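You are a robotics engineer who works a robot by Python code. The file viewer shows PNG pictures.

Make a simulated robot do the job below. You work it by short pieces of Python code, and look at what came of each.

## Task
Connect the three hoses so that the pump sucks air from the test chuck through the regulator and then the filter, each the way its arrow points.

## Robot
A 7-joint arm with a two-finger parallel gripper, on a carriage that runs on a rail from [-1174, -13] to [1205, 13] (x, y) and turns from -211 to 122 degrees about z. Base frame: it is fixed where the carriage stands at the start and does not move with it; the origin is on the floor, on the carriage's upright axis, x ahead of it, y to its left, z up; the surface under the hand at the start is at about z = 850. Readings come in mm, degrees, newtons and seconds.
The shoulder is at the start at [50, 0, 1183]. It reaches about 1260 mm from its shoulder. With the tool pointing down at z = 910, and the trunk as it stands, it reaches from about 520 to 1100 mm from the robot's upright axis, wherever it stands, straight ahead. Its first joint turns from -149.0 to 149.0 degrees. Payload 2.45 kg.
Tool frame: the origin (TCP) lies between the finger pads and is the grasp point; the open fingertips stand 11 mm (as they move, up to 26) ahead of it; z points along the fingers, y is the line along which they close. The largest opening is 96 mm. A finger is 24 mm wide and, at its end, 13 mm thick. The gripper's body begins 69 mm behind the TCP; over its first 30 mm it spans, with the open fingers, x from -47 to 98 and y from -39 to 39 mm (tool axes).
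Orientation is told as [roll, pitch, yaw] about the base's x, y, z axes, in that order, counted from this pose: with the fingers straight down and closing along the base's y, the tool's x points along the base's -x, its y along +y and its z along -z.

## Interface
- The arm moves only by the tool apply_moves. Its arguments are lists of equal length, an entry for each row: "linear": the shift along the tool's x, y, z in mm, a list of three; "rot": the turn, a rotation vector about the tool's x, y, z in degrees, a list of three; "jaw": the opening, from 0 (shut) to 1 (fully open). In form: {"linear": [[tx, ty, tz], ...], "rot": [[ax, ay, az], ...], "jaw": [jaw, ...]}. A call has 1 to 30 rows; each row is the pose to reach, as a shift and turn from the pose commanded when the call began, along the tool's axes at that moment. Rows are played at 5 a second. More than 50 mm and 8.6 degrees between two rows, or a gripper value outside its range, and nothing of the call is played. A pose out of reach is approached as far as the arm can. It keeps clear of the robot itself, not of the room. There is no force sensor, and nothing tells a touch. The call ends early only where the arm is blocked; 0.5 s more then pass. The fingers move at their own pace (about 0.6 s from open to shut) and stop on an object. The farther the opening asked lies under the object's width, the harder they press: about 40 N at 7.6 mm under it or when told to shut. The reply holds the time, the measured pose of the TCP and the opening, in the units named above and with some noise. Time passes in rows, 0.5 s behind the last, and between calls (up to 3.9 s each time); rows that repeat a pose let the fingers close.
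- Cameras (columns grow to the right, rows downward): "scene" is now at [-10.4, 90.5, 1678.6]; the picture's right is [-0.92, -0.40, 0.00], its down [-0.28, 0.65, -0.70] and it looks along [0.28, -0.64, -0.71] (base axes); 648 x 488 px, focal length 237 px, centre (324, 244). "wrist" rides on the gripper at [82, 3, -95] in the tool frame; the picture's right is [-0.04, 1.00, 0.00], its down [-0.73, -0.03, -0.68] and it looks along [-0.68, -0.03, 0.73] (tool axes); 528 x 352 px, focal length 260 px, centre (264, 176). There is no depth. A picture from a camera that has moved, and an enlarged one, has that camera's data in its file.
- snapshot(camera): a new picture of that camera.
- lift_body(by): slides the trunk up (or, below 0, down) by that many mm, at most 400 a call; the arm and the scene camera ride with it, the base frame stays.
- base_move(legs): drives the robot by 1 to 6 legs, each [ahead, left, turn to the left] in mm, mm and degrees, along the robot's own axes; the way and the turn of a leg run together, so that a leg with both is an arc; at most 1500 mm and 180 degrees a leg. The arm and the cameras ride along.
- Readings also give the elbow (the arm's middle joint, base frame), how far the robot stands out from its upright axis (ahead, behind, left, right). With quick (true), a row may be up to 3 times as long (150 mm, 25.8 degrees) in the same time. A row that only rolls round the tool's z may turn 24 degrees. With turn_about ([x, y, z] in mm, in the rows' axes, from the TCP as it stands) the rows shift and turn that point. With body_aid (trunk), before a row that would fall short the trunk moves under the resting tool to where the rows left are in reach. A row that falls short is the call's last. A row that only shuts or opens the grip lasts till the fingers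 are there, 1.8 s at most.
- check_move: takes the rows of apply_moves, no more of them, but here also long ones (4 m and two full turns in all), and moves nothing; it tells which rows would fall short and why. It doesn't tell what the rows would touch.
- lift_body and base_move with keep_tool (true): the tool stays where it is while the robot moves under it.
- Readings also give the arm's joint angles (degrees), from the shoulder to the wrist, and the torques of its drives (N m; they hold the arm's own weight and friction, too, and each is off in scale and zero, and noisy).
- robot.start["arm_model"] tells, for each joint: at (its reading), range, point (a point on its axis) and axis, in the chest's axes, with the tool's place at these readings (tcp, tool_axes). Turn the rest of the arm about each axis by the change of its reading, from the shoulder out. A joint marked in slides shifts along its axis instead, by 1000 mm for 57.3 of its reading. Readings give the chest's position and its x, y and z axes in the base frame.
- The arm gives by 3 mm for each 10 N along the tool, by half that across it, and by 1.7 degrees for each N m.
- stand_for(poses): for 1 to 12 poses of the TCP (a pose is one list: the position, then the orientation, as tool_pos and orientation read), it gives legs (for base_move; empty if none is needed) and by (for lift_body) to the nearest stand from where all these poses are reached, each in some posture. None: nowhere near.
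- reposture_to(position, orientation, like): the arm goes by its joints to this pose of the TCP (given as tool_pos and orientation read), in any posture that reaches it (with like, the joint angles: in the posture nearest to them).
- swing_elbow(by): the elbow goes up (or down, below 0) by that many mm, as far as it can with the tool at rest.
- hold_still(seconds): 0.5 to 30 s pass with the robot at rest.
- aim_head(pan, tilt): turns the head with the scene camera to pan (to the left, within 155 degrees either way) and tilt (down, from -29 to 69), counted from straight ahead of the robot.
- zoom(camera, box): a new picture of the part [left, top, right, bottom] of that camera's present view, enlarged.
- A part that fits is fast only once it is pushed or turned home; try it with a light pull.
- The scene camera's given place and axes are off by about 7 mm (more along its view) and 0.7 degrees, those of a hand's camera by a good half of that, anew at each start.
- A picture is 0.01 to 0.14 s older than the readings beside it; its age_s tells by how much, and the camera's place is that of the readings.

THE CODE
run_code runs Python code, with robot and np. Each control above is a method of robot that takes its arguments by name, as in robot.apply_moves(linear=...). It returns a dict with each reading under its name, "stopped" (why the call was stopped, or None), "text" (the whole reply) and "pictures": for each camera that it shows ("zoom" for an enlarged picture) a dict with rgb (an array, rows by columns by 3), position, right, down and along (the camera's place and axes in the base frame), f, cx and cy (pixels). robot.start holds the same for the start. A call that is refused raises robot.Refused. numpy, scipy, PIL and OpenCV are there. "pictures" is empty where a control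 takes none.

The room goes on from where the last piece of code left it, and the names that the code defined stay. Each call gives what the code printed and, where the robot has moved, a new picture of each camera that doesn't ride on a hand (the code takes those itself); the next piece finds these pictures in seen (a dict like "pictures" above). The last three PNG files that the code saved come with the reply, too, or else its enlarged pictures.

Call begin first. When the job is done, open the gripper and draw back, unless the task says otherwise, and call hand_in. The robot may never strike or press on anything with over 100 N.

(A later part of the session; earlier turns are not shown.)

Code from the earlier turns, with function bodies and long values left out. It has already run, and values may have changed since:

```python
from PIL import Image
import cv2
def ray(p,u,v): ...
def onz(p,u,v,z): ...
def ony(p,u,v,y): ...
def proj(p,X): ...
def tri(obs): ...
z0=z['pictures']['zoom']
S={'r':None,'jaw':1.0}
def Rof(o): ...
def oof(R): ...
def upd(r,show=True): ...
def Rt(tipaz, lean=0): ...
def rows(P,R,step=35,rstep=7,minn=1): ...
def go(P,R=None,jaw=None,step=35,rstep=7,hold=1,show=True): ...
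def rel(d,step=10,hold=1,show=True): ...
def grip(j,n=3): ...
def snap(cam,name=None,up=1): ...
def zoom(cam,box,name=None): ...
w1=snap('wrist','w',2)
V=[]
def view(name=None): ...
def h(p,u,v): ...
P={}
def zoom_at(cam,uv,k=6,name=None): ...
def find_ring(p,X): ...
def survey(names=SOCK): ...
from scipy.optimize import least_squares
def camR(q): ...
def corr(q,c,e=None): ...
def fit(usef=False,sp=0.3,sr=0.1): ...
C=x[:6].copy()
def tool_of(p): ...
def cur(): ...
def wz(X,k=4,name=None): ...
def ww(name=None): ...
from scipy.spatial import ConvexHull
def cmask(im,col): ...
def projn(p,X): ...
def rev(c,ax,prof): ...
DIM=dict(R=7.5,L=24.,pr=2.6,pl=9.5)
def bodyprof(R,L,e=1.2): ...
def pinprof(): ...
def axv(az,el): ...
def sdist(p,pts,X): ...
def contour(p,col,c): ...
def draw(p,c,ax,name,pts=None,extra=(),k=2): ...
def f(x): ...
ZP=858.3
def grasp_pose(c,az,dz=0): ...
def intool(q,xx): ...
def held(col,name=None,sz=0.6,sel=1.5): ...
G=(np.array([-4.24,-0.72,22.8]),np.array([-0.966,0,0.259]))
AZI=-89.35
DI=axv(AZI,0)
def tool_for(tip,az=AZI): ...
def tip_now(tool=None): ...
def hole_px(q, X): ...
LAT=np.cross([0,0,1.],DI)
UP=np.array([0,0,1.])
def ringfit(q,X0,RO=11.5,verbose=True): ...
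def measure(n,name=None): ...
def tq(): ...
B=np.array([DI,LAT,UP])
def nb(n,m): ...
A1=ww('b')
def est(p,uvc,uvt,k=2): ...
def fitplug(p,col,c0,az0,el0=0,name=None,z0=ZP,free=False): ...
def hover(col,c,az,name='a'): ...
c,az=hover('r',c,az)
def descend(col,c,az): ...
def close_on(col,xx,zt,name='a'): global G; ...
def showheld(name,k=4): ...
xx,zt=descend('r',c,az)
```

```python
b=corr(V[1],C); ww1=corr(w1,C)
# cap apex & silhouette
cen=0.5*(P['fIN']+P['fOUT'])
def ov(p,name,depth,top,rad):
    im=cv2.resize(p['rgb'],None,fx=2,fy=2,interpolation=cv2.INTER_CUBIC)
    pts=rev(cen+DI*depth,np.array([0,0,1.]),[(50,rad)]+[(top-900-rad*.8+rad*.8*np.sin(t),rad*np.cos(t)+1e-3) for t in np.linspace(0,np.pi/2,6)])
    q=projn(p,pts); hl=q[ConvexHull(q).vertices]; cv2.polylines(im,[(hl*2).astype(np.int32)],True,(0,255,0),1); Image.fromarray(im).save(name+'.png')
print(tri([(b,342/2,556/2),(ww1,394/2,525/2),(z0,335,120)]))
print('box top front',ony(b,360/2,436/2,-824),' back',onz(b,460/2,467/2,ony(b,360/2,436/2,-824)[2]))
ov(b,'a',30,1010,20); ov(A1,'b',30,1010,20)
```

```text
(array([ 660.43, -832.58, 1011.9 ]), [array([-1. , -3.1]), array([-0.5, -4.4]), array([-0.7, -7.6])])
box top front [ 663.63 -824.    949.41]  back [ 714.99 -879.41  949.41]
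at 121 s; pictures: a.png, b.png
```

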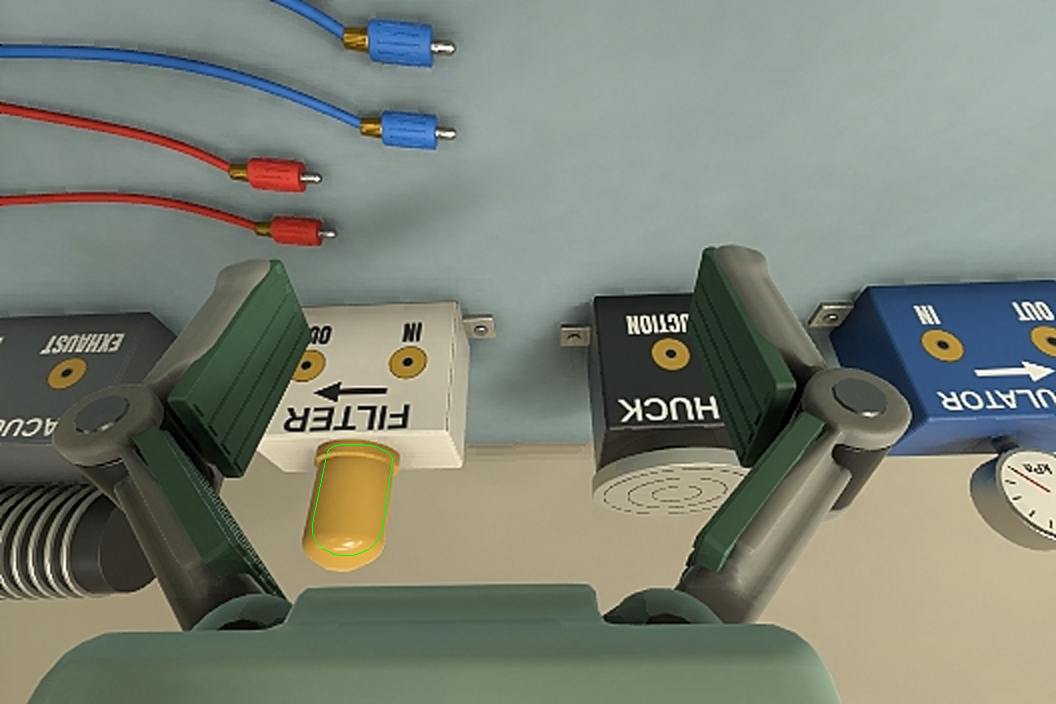

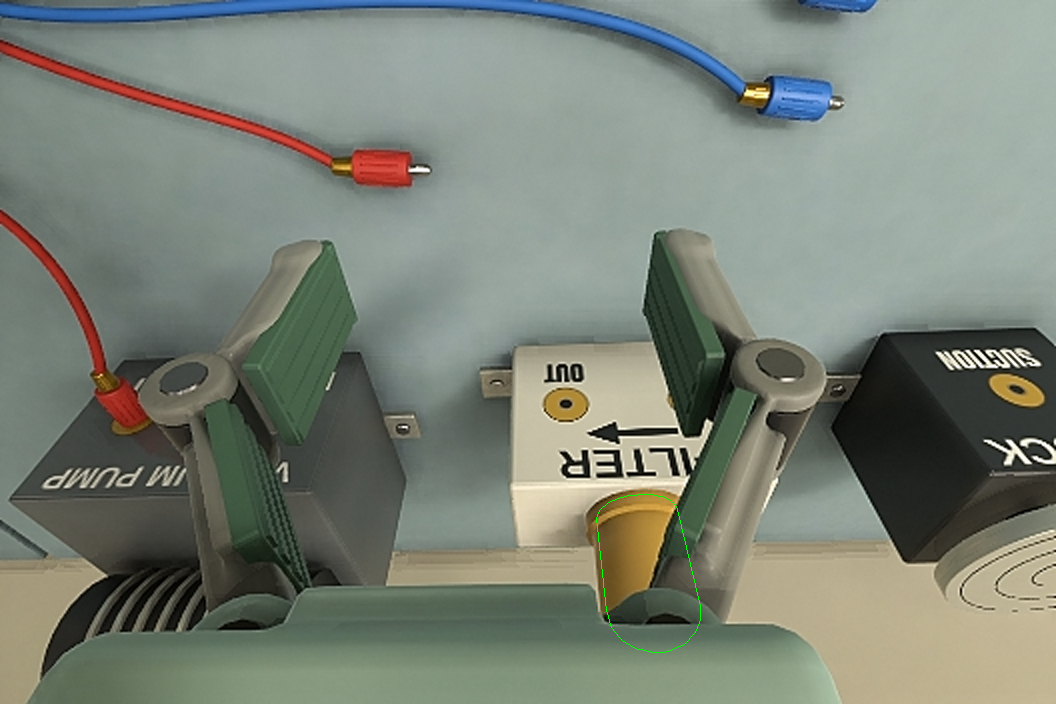

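```python
def ringrel(m):
    q=wz(P[m],6); hp=hole_px(q,P[m]); H=P[m]
    if hp is not None:
        o,d=ray(q,hp[0],hp[1]); H=o+d*((P[m]-o)@DI)/(d@DI)
    Hr=ringfit(q,H,verbose=False)
    return None if Hr is None else B@(Hr-tip_now(q['tool']))
NB={}
def align(n,m,name='a'):
    offs=[]
    for s_ in (18,13,9,7):
        e=measure(n); rel(DI*(e[0]-s_)+LAT*e[1]*.9+UP*e[2]*.9,step=4,hold=2,show=False)
        if m and s_<14:
            e=ringrel(n); e2=ringrel(m)
            if e is not None and e2 is not None: offs.append(e-e2)
    e=measure(n,name); print('offs',np.array(offs)); NB[n]=(m,np.median(offs,0) if offs else None); tq()
    return e
go(*tool_for([590,-740,925],-40),step=20,rstep=5)
go(*tool_for(P['fOUT']-DI*45+UP*8),step=20,rstep=5)
go(*tool_for(P['fOUT']-DI*25),step=8,hold=2)
showheld('b')
e=align('fOUT','fIN'); ww('c');
```

```text
t 122.8 pos [567.6, -719.8, 947.0] ori [0.3, -14.5, -39.4] w 14.8 stop None
t 125.4 pos [620.5, -748.3, 928.2] ori [0.1, -15.1, -89.8] w 14.8 stop None
t 126.5 pos [621.8, -771.3, 920.3] ori [0.2, -14.5, -89.3] w 14.8 stop None
ring [-0.13 -1.4  -0.76] n 88 inl 86
ahead/lat/up  ring [24.9  -1.29  0.47]  holepx [23.5  -1.14  1.23]  campose [23.5 -0.3  1.4]  toolpose [23.5  -0.37  0.97]
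ring [-0.08 -0.71 -0.34] n 83 inl 82
ahead/lat/up  ring [18.05 -0.16  0.6 ]  holepx [17.34 -0.07  0.94]  campose [17.34  1.32  1.13]  toolpose [15.83  1.67  1.37]
ring [-0.09 -0.74 -0.35] n 66 inl 62
ahead/lat/up  ring [13.17  0.04 -1.35]  holepx [12.43  0.13 -1.  ]  campose [12.43  0.81 -1.11]  toolpose [12.49  0.87 -1.06]
ring [-0.07 -0.74 -0.36] n 59 inl 49
ahead/lat/up  ring [ 8.87 -0.71 -0.13]  holepx [ 8.14 -0.63  0.22]  campose [8.14 1.34 0.27]  toolpose [ 7.32 -0.38  0.8 ]
ring [-1.56 -1.05 -0.77] n 49 inl 42
ahead/lat/up  ring [ 7.05 -0.46 -0.07]  holepx [6.01 1.11 0.7 ]  campose [6.01 1.11 0.7 ]  toolpose [ 5.61  1.16 -0.34]
offs [[ -0.01 -66.59   0.04]
 [ -0.28 -66.53   0.18]
 [ -0.11 -66.54   0.03]]
   tq [-0.45, 35.39, -2.63, -2.52, 0.14, 0.13, -0.07] [0.2, -14.6, -89.3]
at 130 s; pictures: scene, b.png, a.png, c.png
```

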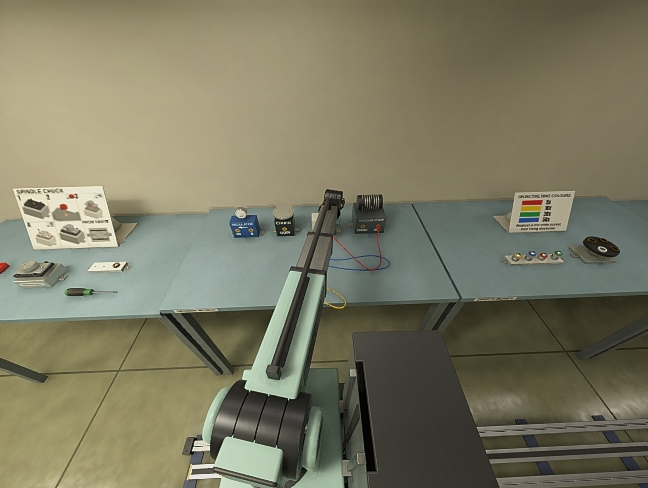

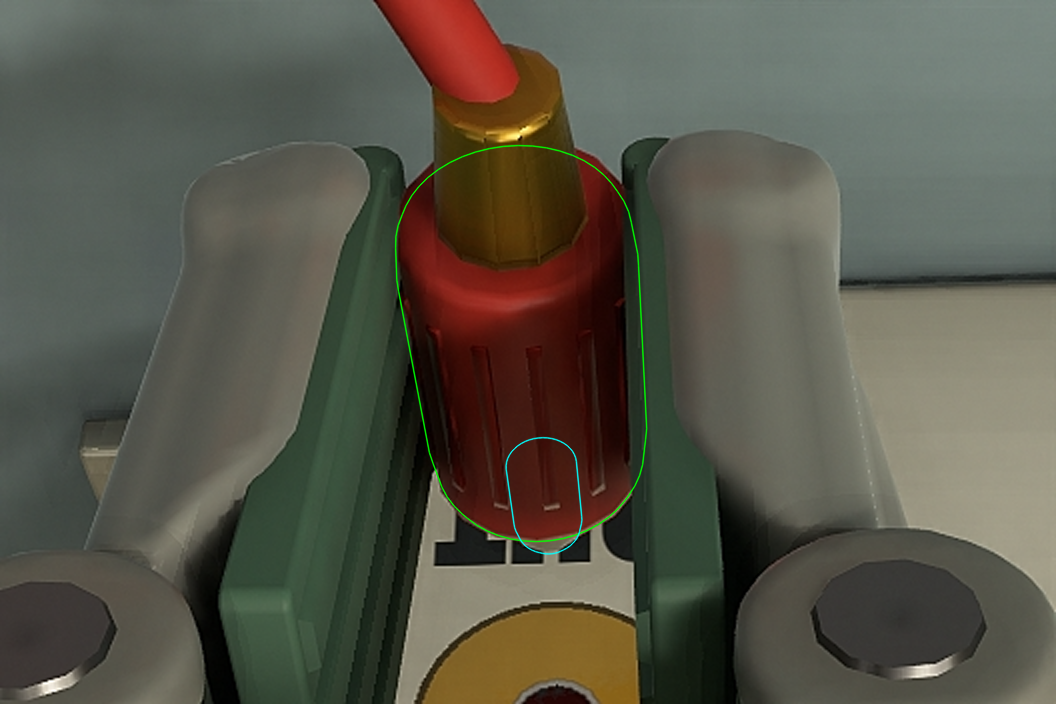

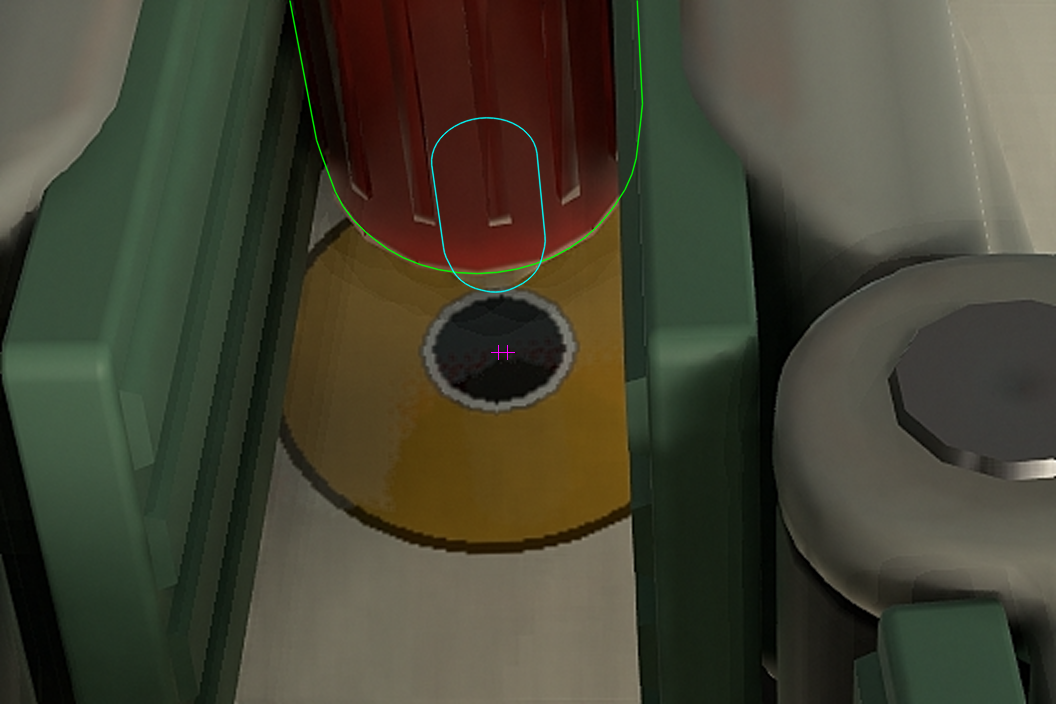

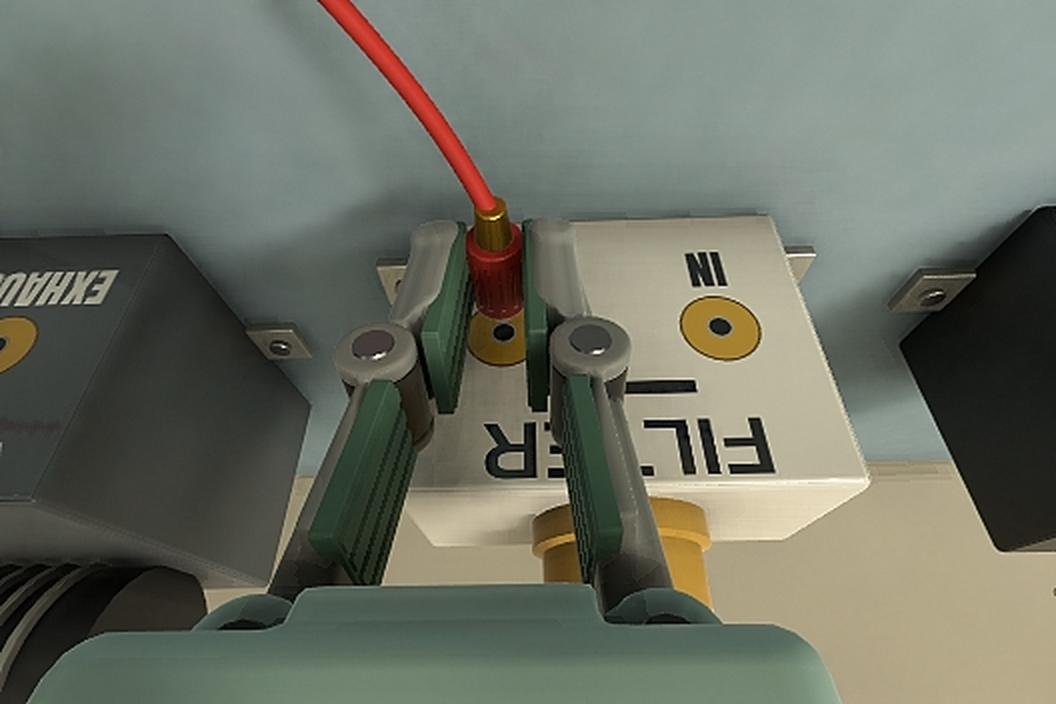

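```python
def track(n):
    m,off=NB[n]; e=ringrel(m)+off; t=S['r']['joint torques']
    print('   e',e,'j6',t[5],'j1,j2,j3,j5',t[0],t[1],t[2],t[4],'ori',S['r']['orientation']); return e,t[5]
def insert(n):
    e,t=track(n)
    for s_ in (3,1):
        rel(DI*(e[0]-s_)+LAT*e[1]*.8+UP*e[2]*.8,step=2,hold=2,show=False); e,t=track(n)
    for i in range(14):
        k=.6 if t<0.5 else 0
        rel(DI*2+LAT*e[1]*k+UP*e[2]*k,step=1,hold=2,show=False); e,t=track(n)
        if t>3.1 or S['r']['stopped']: break
    return e,t
e,t=insert('fOUT'); showheld('a');
```

```text
e [ 6.93 -0.45  0.01] j6 0.13 j1,j2,j3,j5 -0.45 35.39 -2.63 0.14 ori [0.2, -14.6, -89.3]
   e [3.74 0.44 0.06] j6 0.15 j1,j2,j3,j5 0.05 35.17 -2.12 0.18 ori [0.2, -14.6, -89.3]
   e [1.12 0.8  1.04] j6 0.25 j1,j2,j3,j5 -0.31 34.97 -2.29 0.22 ori [0.2, -14.6, -89.3]
   e [0.29 0.51 0.22] j6 0.68 j1,j2,j3,j5 -0.75 36.44 0.46 0.24 ori [0.3, -14.4, -89.3]
   e [-1.28 -0.31 -0.8 ] j6 0.97 j1,j2,j3,j5 -0.86 36.55 1.92 0.14 ori [0.3, -14.4, -89.2]
   e [-2.1  -0.3  -0.92] j6 1.14 j1,j2,j3,j5 0.57 36.8 2.86 0.02 ori [0.4, -14.4, -89.1]
   e [-3.4  -0.33 -0.85] j6 1.75 j1,j2,j3,j5 -1.33 38.2 5.01 0.45 ori [0.4, -14.2, -89.3]
   e [-4.14 -0.33 -0.84] j6 2.14 j1,j2,j3,j5 -2.05 39.07 6.58 0.83 ori [0.3, -13.9, -89.4]
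   e [-7.57 -0.35 -0.79] j6 1.77 j1,j2,j3,j5 -2.18 40.64 4.57 0.74 ori [0.3, -14.0, -89.4]
   e [-8.18 -0.35 -0.78] j6 2.01 j1,j2,j3,j5 -2.51 39.42 6.35 0.89 ori [0.3, -13.9, -89.4]
   e [-8.21 -0.32 -0.87] j6 2.92 j1,j2,j3,j5 -0.88 38.99 9.58 0.57 ori [0.3, -13.7, -89.3]
   e [-8.24 -0.32 -0.85] j6 3.25 j1,j2,j3,j5 -1.14 40.02 11.1 0.53 ori [0.3, -13.6, -89.3]
at 140 s; pictures: scene, a.png
```

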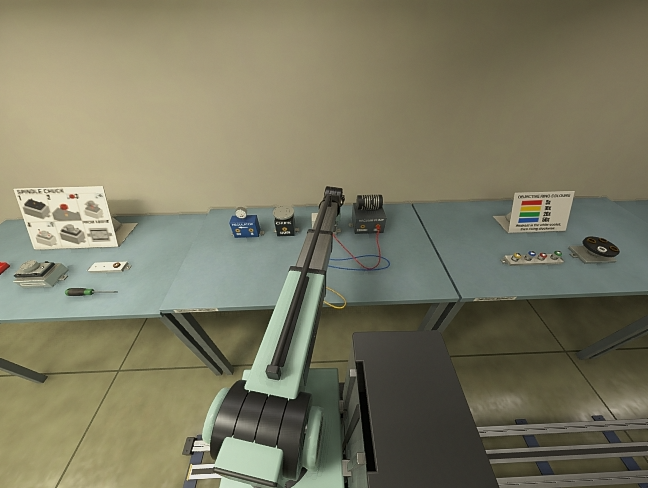

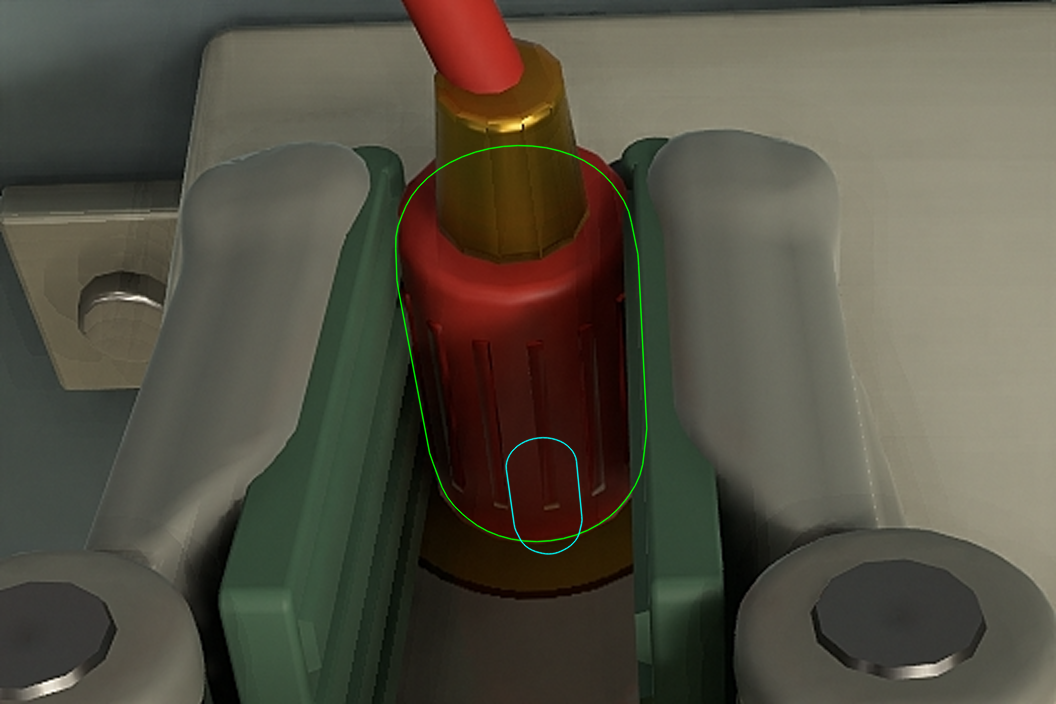

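```python
def pull_release(n):
    e0,t=track(n); 
    rel(-DI*max(0,(t-0.6)/0.33),step=1.5,hold=2,show=False); e,t=track(n)
    for i in range(6):
        rel(-DI*1.5,step=1,hold=2,show=False); e,t=track(n)
        if t<-0.55 or e[0]>e0[0]+0.8: break
    ok=e[0]<e0[0]+0.8; print('holds',ok)
    rel(DI*max(0,(0.3-t)/0.3),step=1,hold=2,show=False); e,t=track(n)
    if ok:
        grip(30/96,4); tq()
        tp,tR=cur(); rel(-tR[:,2]*50,step=8,hold=1)
    return ok
def inspect(n,side=1,name='a'):
    az=AZI-75*side
    go(P[n]+LAT*54*side-DI*62+UP*60,Rt(az,5),jaw=0.8,hold=2)
    return wz(P[n]-DI*12,6,name)
if pull_release('fOUT'):
    inspect('fOUT')
    go([1000,-690,1050],Rt(-90,0),hold=2)
    sz=zoom('scene',[260,180,430,320],'c')
```

```text
e [-8.24 -0.32 -0.86] j6 3.25 j1,j2,j3,j5 -1.14 40.02 11.1 0.53 ori [0.3, -13.6, -89.3]
   e [-8.13 -0.33 -0.98] j6 0.57 j1,j2,j3,j5 -0.78 35.3 -0.5 0.38 ori [0.2, -14.4, -89.2]
   e [-8.1  -0.32 -1.01] j6 0.1 j1,j2,j3,j5 -0.16 32.82 -2.14 0.21 ori [0.2, -14.6, -89.2]
   e [-8.01 -0.29 -0.88] j6 -0.42 j1,j2,j3,j5 -0.12 31.9 -4.33 -0.22 ori [0.3, -14.8, -89.3]
   e [-8.03 -0.33 -1.08] j6 -1.01 j1,j2,j3,j5 0.88 32.68 -7.31 -0.28 ori [0.2, -15.0, -89.3]
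holds True
   e [-8.06 -0.34 -0.96] j6 0.56 j1,j2,j3,j5 -0.74 34.19 0.46 0.28 ori [0.2, -14.5, -89.4]
t 147.1 pos [619.9, -804.4, 921.1] ori [0.3, -14.4, -89.3] w 29.7 stop None
   tq [-0.87, 37.17, -0.77, -0.33, 0.33, 0.49, -0.12] [0.3, -14.4, -89.3]
t 149.0 pos [619.6, -792.2, 968.0] ori [0.3, -14.5, -89.4] w 29.7 stop None
t 151.8 pos [676.1, -761.5, 960.1] ori [0.0, -4.9, -164.6] w 76.6 stop None
t 154.6 pos [998.6, -687.5, 1049.4] ori [-0.1, -0.1, -90.0] w 76.6 stop None
at 155 s; pictures: scene, a.png, c.png
```

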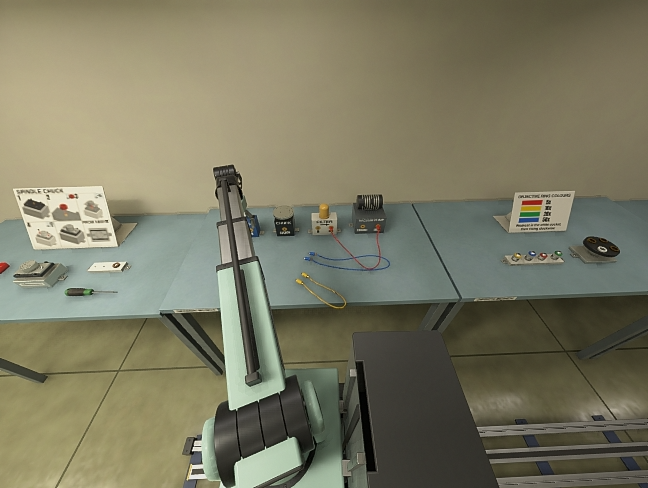

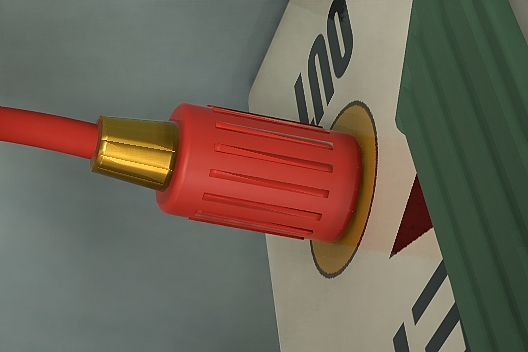

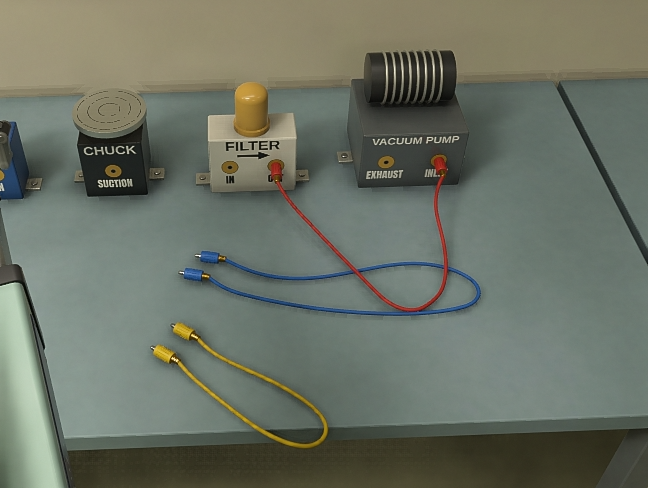

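```python
for n,(uc,ut) in dict(y2=((183,331),(171,325)),y1=((163,354),(151,348)),b2=((210,257),(196,256)),b1=((193,274),(179,272))).items():
    print(n,est(sz,uc,ut,1))
# hose lengths from the picture
for n,pl in dict(y=[(197,338),(215,353),(240,368),(275,384),(305,402),(324,420),(324,438),(307,446),(285,442),(255,427),(220,400),(195,378),(177,360)],b=[(225,259),(250,272),(285,278),(330,276),(380,267),(420,264),(455,270),(477,285),(477,301),(450,310),(400,313),(330,309),(270,302),(235,291),(209,276)]).items():
    X=np.array([onz(sz,u,v,853) for u,v in pl]); print(n,np.linalg.norm(np.diff(X,axis=0),axis=1).sum())
def chk(P_,R):
    L,A=rows(P_,R,60,12); print(robot.check_move(linear=L,rot=A,jaw=[S['jaw']]*len(L))['text'])
for n,(uc,ut) in dict(y2=((183,331),(171,325)),y1=((163,354),(151,348))).items():
    c,az=est(sz,uc,ut,1); chk(*grasp_pose(c,az))
```

```text
y2 (array([ 755.53, -541.95,  858.3 ]), np.float64(-31.7700145268589))
y1 (array([ 778.14, -507.31,  858.3 ]), np.float64(-30.92690011991179))
b2 (array([ 724.96, -666.54,  858.3 ]), np.float64(-6.168717599907424))
b1 (array([ 746.72, -636.22,  858.3 ]), np.float64(-11.324822386525867))
y 431.8712434242639
b 747.7341837459115
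every row is in reach
every row is in reach
at 155 s; pictures: scene
```

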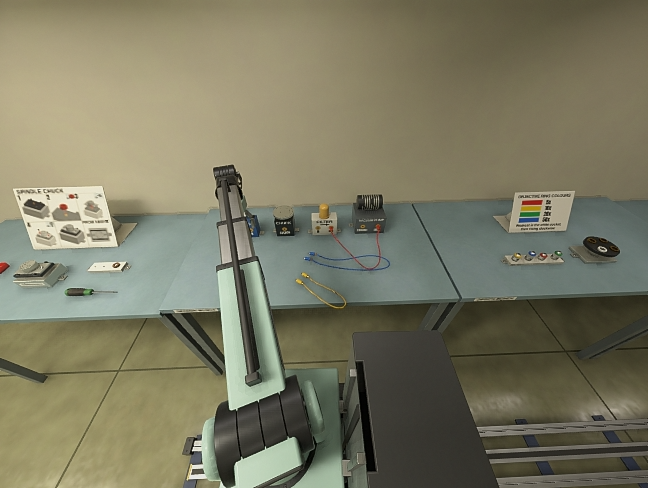

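```python
c,az=est(sz,(163,354),(151,348),1)
go([850,-600,1020],Rt(-50,10),jaw=28/96)
go(*grasp_pose(c,az,80),hold=2)
A1=ww('b'); print(proj(A1,c)*2); print(S['r']['text'])
```

```text
t 156.4 pos [850.8, -599.4, 1021.9] ori [0.2, -10.0, -50.0] w 27.5 stop None
t 157.9 pos [767.6, -504.1, 954.9] ori [-0.2, -15.1, -30.7] w 27.5 stop None
[516.39 108.22]
time: 157.9
tool_pos: [767.6, -504.1, 954.9]
orientation: [-0.2, -15.1, -30.7]
gripper_width: 27.5
joint angles: [95.5, 87.7, 0.3, 1.1, 13.7, -81.3, -66.7]
joint torques: [-0.02, 21.84, -1.99, -2.12, 0.51, -0.06, -0.06]
elbow: [729.8, -374.9, 1165.9]
joints allow a turn about the tool's z of: [230.0, -100.0]
trunk travel left (down, up): [-688.0, 22.0]
robot x, y, heading: [723.7, 6.6, -0.7]
stands out: [696.0, 2109.0, 220.0, 545.0]
chest position: [721.6, 6.9, 1182.9]
chest axes: [[0.9999, -0.0116, 0.0], [0.0116, 0.9999, 0.0], [0.0, 0.0, 1.0]]
head pan, tilt: [-90.0, 45.0]
at 158 s; pictures: scene, b.png
```

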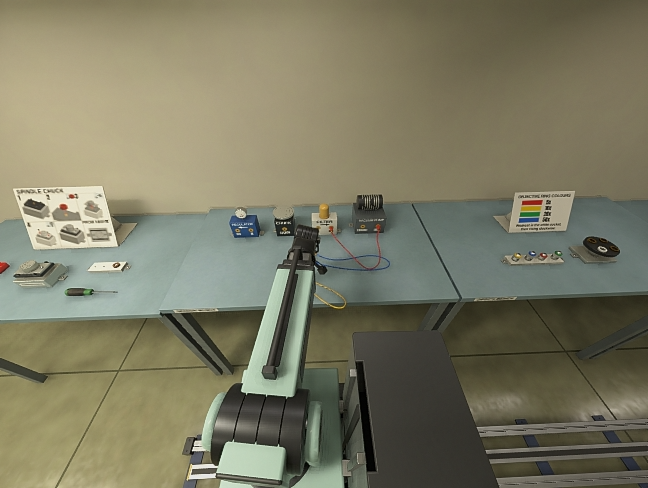

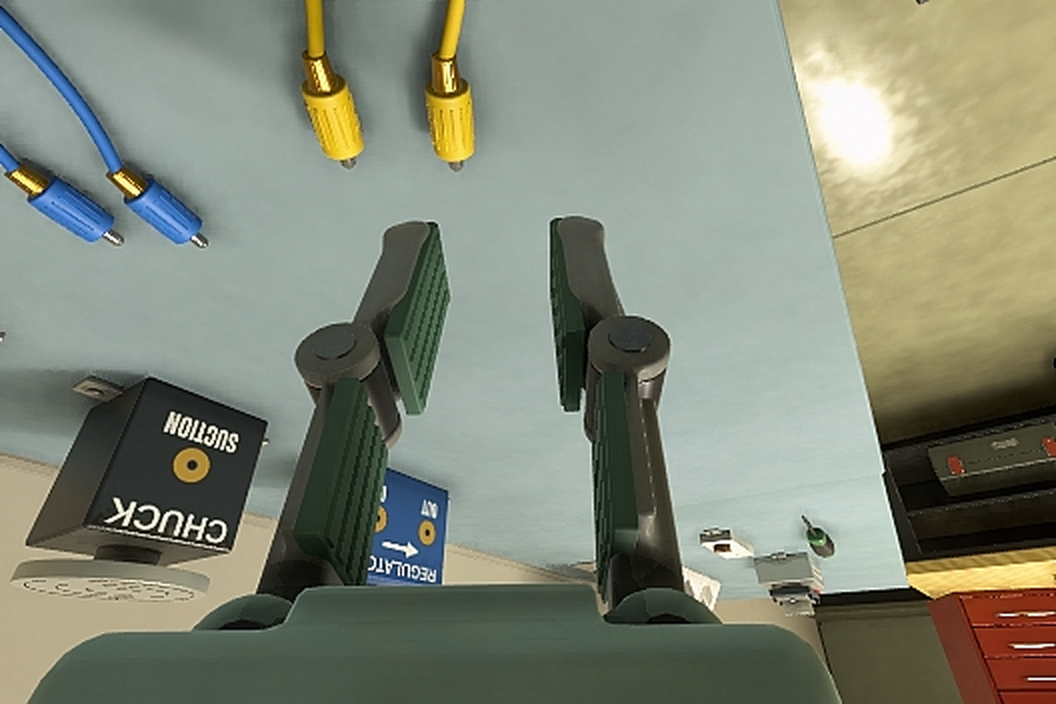

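```python
CONE=[(-12,4.65),(-22,3.7)]
def fitplug(p,col,c0,az0,el0=0,name=None,z0=ZP,free=False):
    pts=contour(p,col,c0)
    def full(x): return x if free else np.array([x[0],x[1],z0,x[2],el0])
    def f(x):
        y=full(x); a=axv(y[3],y[4]); r=sdist(p,pts,rev(y[:3],a,bodyprof(DIM['R'],DIM['L'])))
        if col=='y': r=np.minimum(r,sdist(p,pts,rev(y[:3],a,CONE)))
        return r
    x0=np.r_[c0,az0,el0] if free else np.r_[c0[:2],az0]
    if col=='y':
        a=axv(az0,el0); keep=sdist(p,pts,rev(np.array(c0),a,[(-14,11),(18,11)]))<0; pts=pts[keep]
    s=least_squares(f,x0,loss='cauchy',f_scale=8); s=least_squares(f,s.x,loss='cauchy',f_scale=2)
    r=f(s.x); y=full(s.x); print('plug',y,'inl',round(np.mean(abs(r)<2),2),'med',round(np.median(abs(r)),2))
    if name: draw(p,y[:3],axv(*y[3:5]),name,pts)
    return y
c,az=est(A1,(451,121),(457,164)); print(c,az); print(est(A1,(333,118),(349,162)))
q=wz(c,4); xx=fitplug(q,'y',c,az,name='c')
c,az=hover('y',xx[:3],xx[3]); ww('b'); print(S['r']['joint angles'])
```

```text
[ 769.72 -529.24  858.3 ] -32.572869827924514
(array([ 746.59, -562.97,  858.3 ]), np.float64(-31.780862784207454))
plug [ 769.57 -528.99  858.3   -33.63    0.  ] inl 0.91 med 0.68
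t 158.6 pos [763.5, -520.6, 950.3] ori [0.2, -14.8, -33.3] w 27.5 stop None
plug [ 770.72 -528.43  858.3   -33.73    0.  ] inl 0.9 med 0.63
t 159.9 pos [763.5, -522.6, 905.1] ori [0.2, -14.9, -34.1] w 27.5 stop None
plug [ 771.   -529.56  858.3   -33.65    0.  ] inl 0.79 med 0.75
[95.7, 82.2, 1.0, 1.7, 13.7, -75.7, -65.1]
at 160 s; pictures: scene, c.png, a.png, b.png
```

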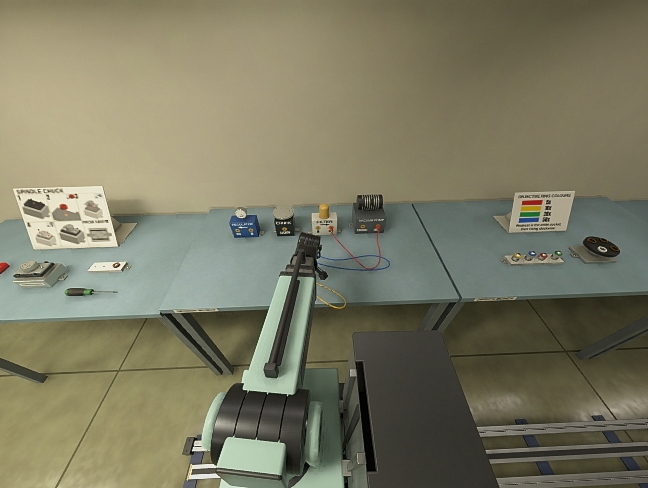

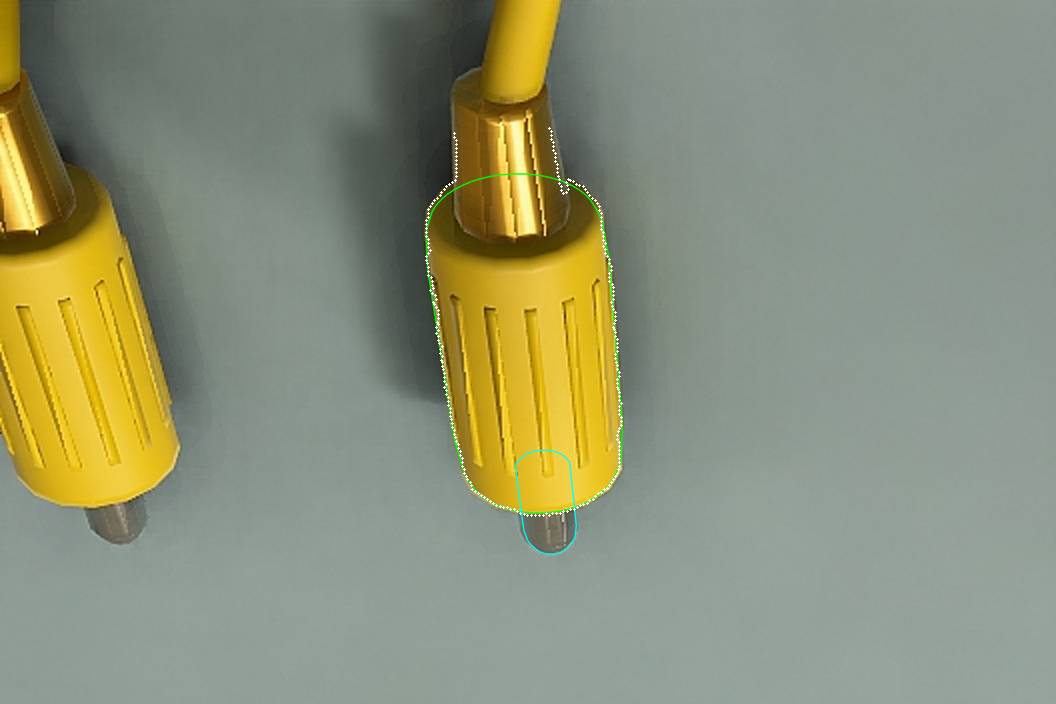

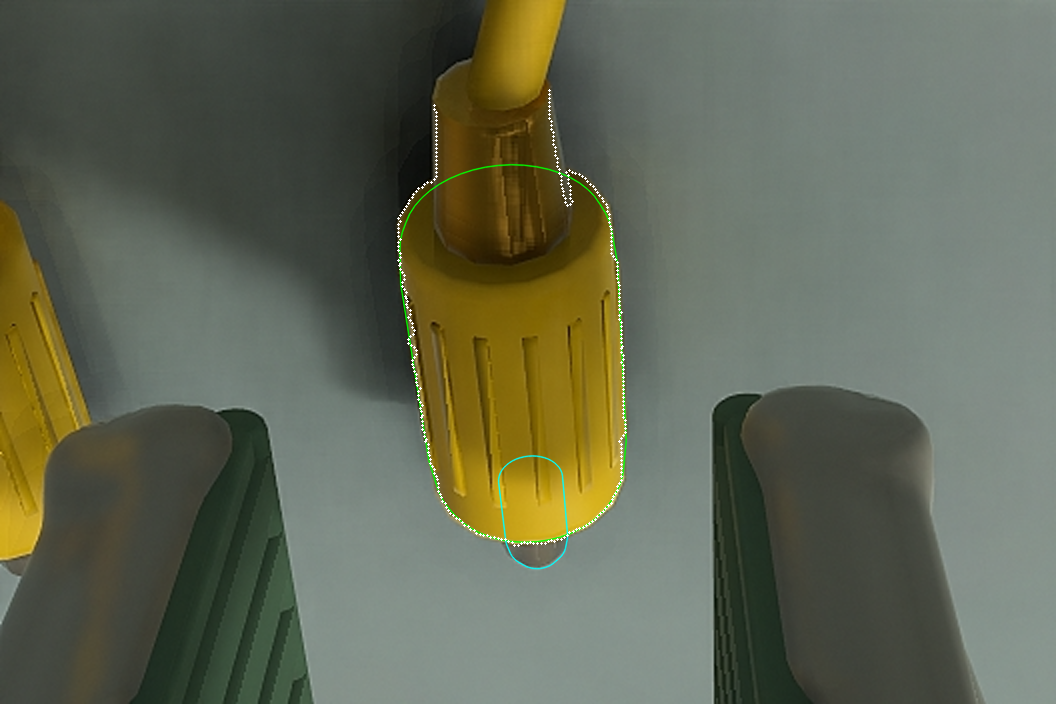

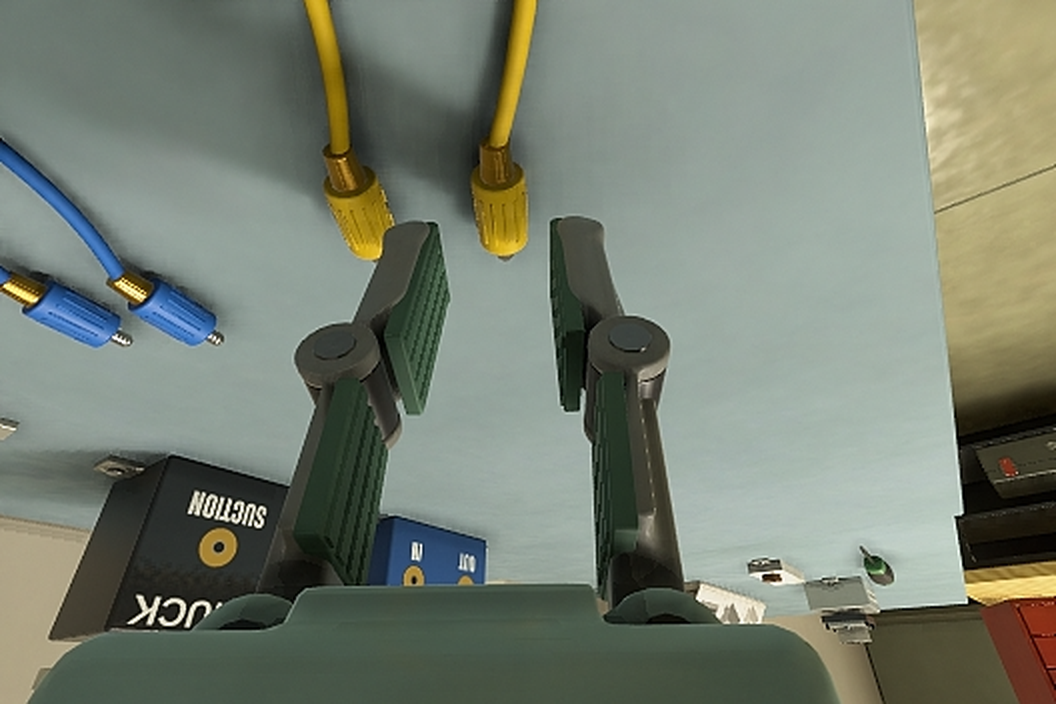

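```python
xx,zt=descend('y',c,az); close_on('y',xx,zt)
rel([0,0,30],step=6,hold=2); showheld('b');
```

```text
plug [ 770.95 -529.56  858.3   -33.57    0.  ] inl 0.8 med 0.8
t 161.1 pos [764.5, -523.3, 888.0] ori [0.1, -14.9, -34.1] w 27.5 stop None
plug [ 772.27 -531.38  858.3   -33.71    0.  ] inl 0.7 med 1.0
t 162.1 pos [764.7, -521.9, 884.3] ori [0.1, -14.9, -34.1] w 27.5 stop None
plug [ 772.12 -530.22  858.3   -34.01    0.  ] inl 0.62 med 1.45
zs [879.93 878.   880.13 880.3 ] dz -0.790129298690772
t 163.2 pos [762.5, -521.3, 878.6] ori [0.1, -14.9, -34.1] w 27.5 stop None
zs [879.14 877.21 879.34 879.51 878.6  878.6 ]
   tq [-0.53, 22.16, -5.66, -6.14, 0.45, 0.01, -0.09] [0.1, -14.9, -34.1]
plug [ 770.52 -529.11  858.2   -33.75    0.  ] inl 0.71 med 1.07
open, in tool (array([-3.85, -1.53, 22.11]), array([-0.97,  0.  ,  0.26]))
t 164.0 pos [762.5, -521.3, 878.6] ori [0.1, -14.9, -34.1] w 18.6 stop None
t 165.4 pos [762.5, -521.3, 878.5] ori [0.1, -14.9, -34.1] w 14.7 stop None
plug [ 771.29 -528.9   858.19  -33.75    0.  ] inl 0.39 med 4.5
closed, in tool (array([-4.31, -0.84, 22.23]), array([-0.97,  0.  ,  0.26]))
G (array([-4.31, -0.8 , 22.23]), array([-0.97,  0.  ,  0.26]))
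t 166.9 pos [764.0, -522.0, 909.4] ori [0.1, -14.9, -34.1] w 14.7 stop None
at 167 s; pictures: scene, a.png, b.png
```

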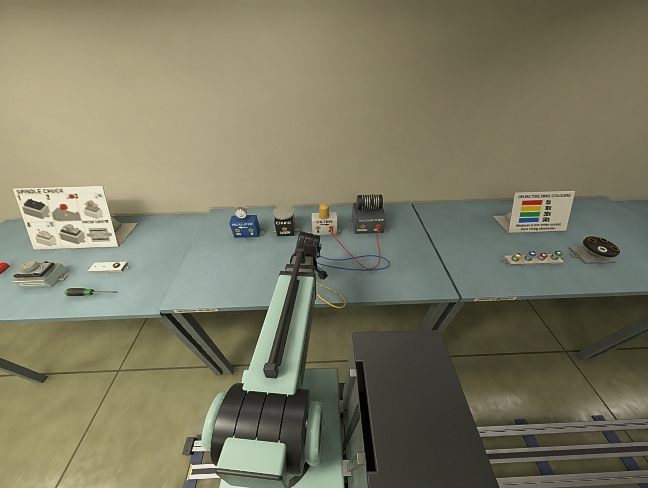

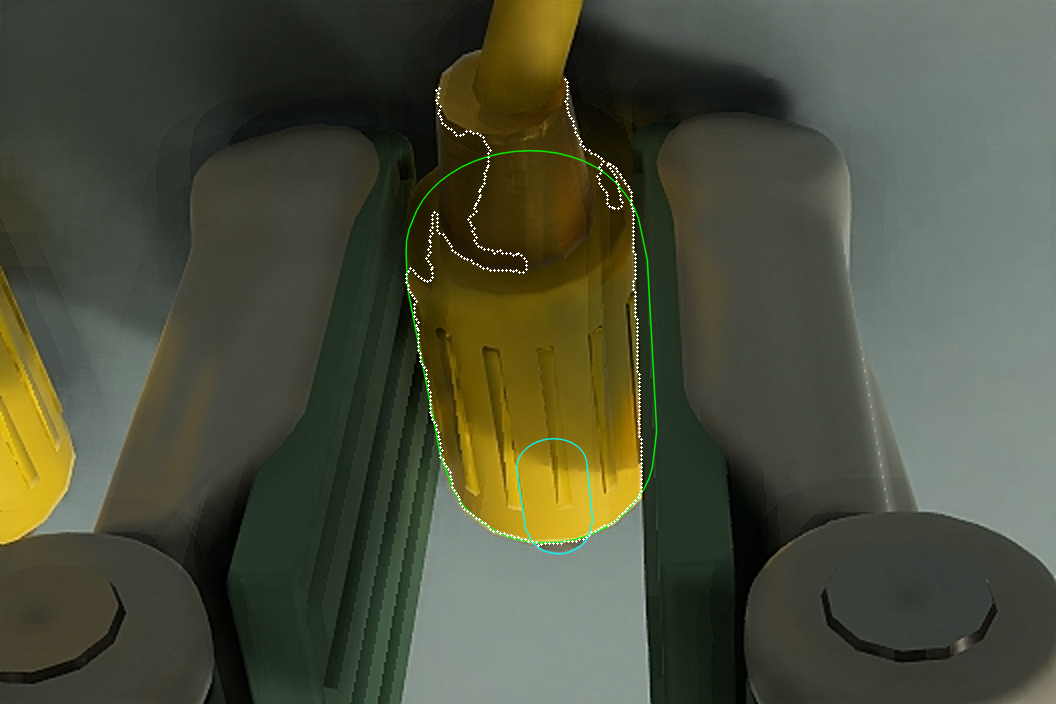

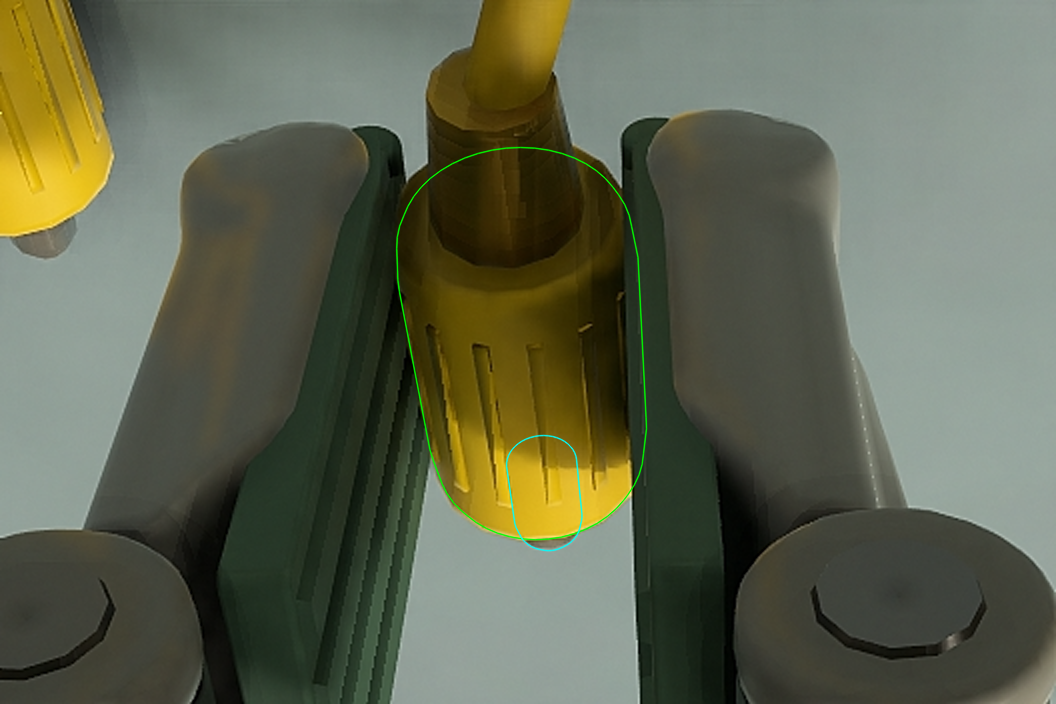

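```python
go(*tool_for([930,-590,905],-40),step=20,rstep=5)
go(*tool_for(P['regIN']-DI*60+UP*5),step=20,rstep=5)
go(*tool_for(P['regIN']-DI*25),step=8,hold=2)
showheld('b')
e=align('regIN','regOUT'); ww('c');
```

```text
t 169.2 pos [909.3, -565.1, 927.7] ori [0.1, -15.2, -39.9] w 14.7 stop None
t 171.8 pos [1018.0, -731.8, 924.1] ori [-0.1, -14.8, -89.0] w 14.7 stop None
t 173.2 pos [1020.5, -762.4, 921.5] ori [-0.2, -14.7, -89.6] w 14.7 stop None
ring [-0.11 -1.02 -0.53] n 80 inl 79
ahead/lat/up  ring [27.66  0.19 -1.48]  holepx [26.64  0.31 -0.95]  campose [26.64  0.09 -0.44]  toolpose [26.91  0.77 -1.05]
ring [-0.16 -1.96 -1.15] n 80 inl 76
ahead/lat/up  ring [17.17  0.45  0.03]  holepx [15.21  0.63  1.17]  campose [15.21  1.91  0.07]  toolpose [15.65  1.02  0.7 ]
ring [-0.08 -0.88 -0.46] n 69 inl 62
ahead/lat/up  ring [12.94 -0.27 -0.93]  holepx [12.06 -0.18 -0.47]  campose [12.06 -0.65 -1.07]  toolpose [13.08  0.57 -0.94]
ring [-0.01 -0.03  0.15] n 67 inl 60
ahead/lat/up  ring [9.24 0.87 1.78]  holepx [9.21 0.88 1.63]  campose [9.21 1.91 2.83]  toolpose [8.83 1.2  1.87]
ring [-0.14 -1.88 -1.04] n 59 inl 49
ahead/lat/up  ring [ 6.48  0.94 -0.25]  holepx [4.6  1.1  0.79]  campose [4.6  1.36 1.57]  toolpose [5.85 1.13 0.1 ]
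offs [[ -0.16 -66.47   0.14]
 [ -0.06 -66.55   0.02]
 [  0.27 -66.56  -0.03]]
   tq [-0.31, 36.68, -2.34, -2.22, -0.13, 0.16, -0.07] [-0.1, -14.7, -89.7]
at 177 s; pictures: scene, b.png, a.png, c.png
```

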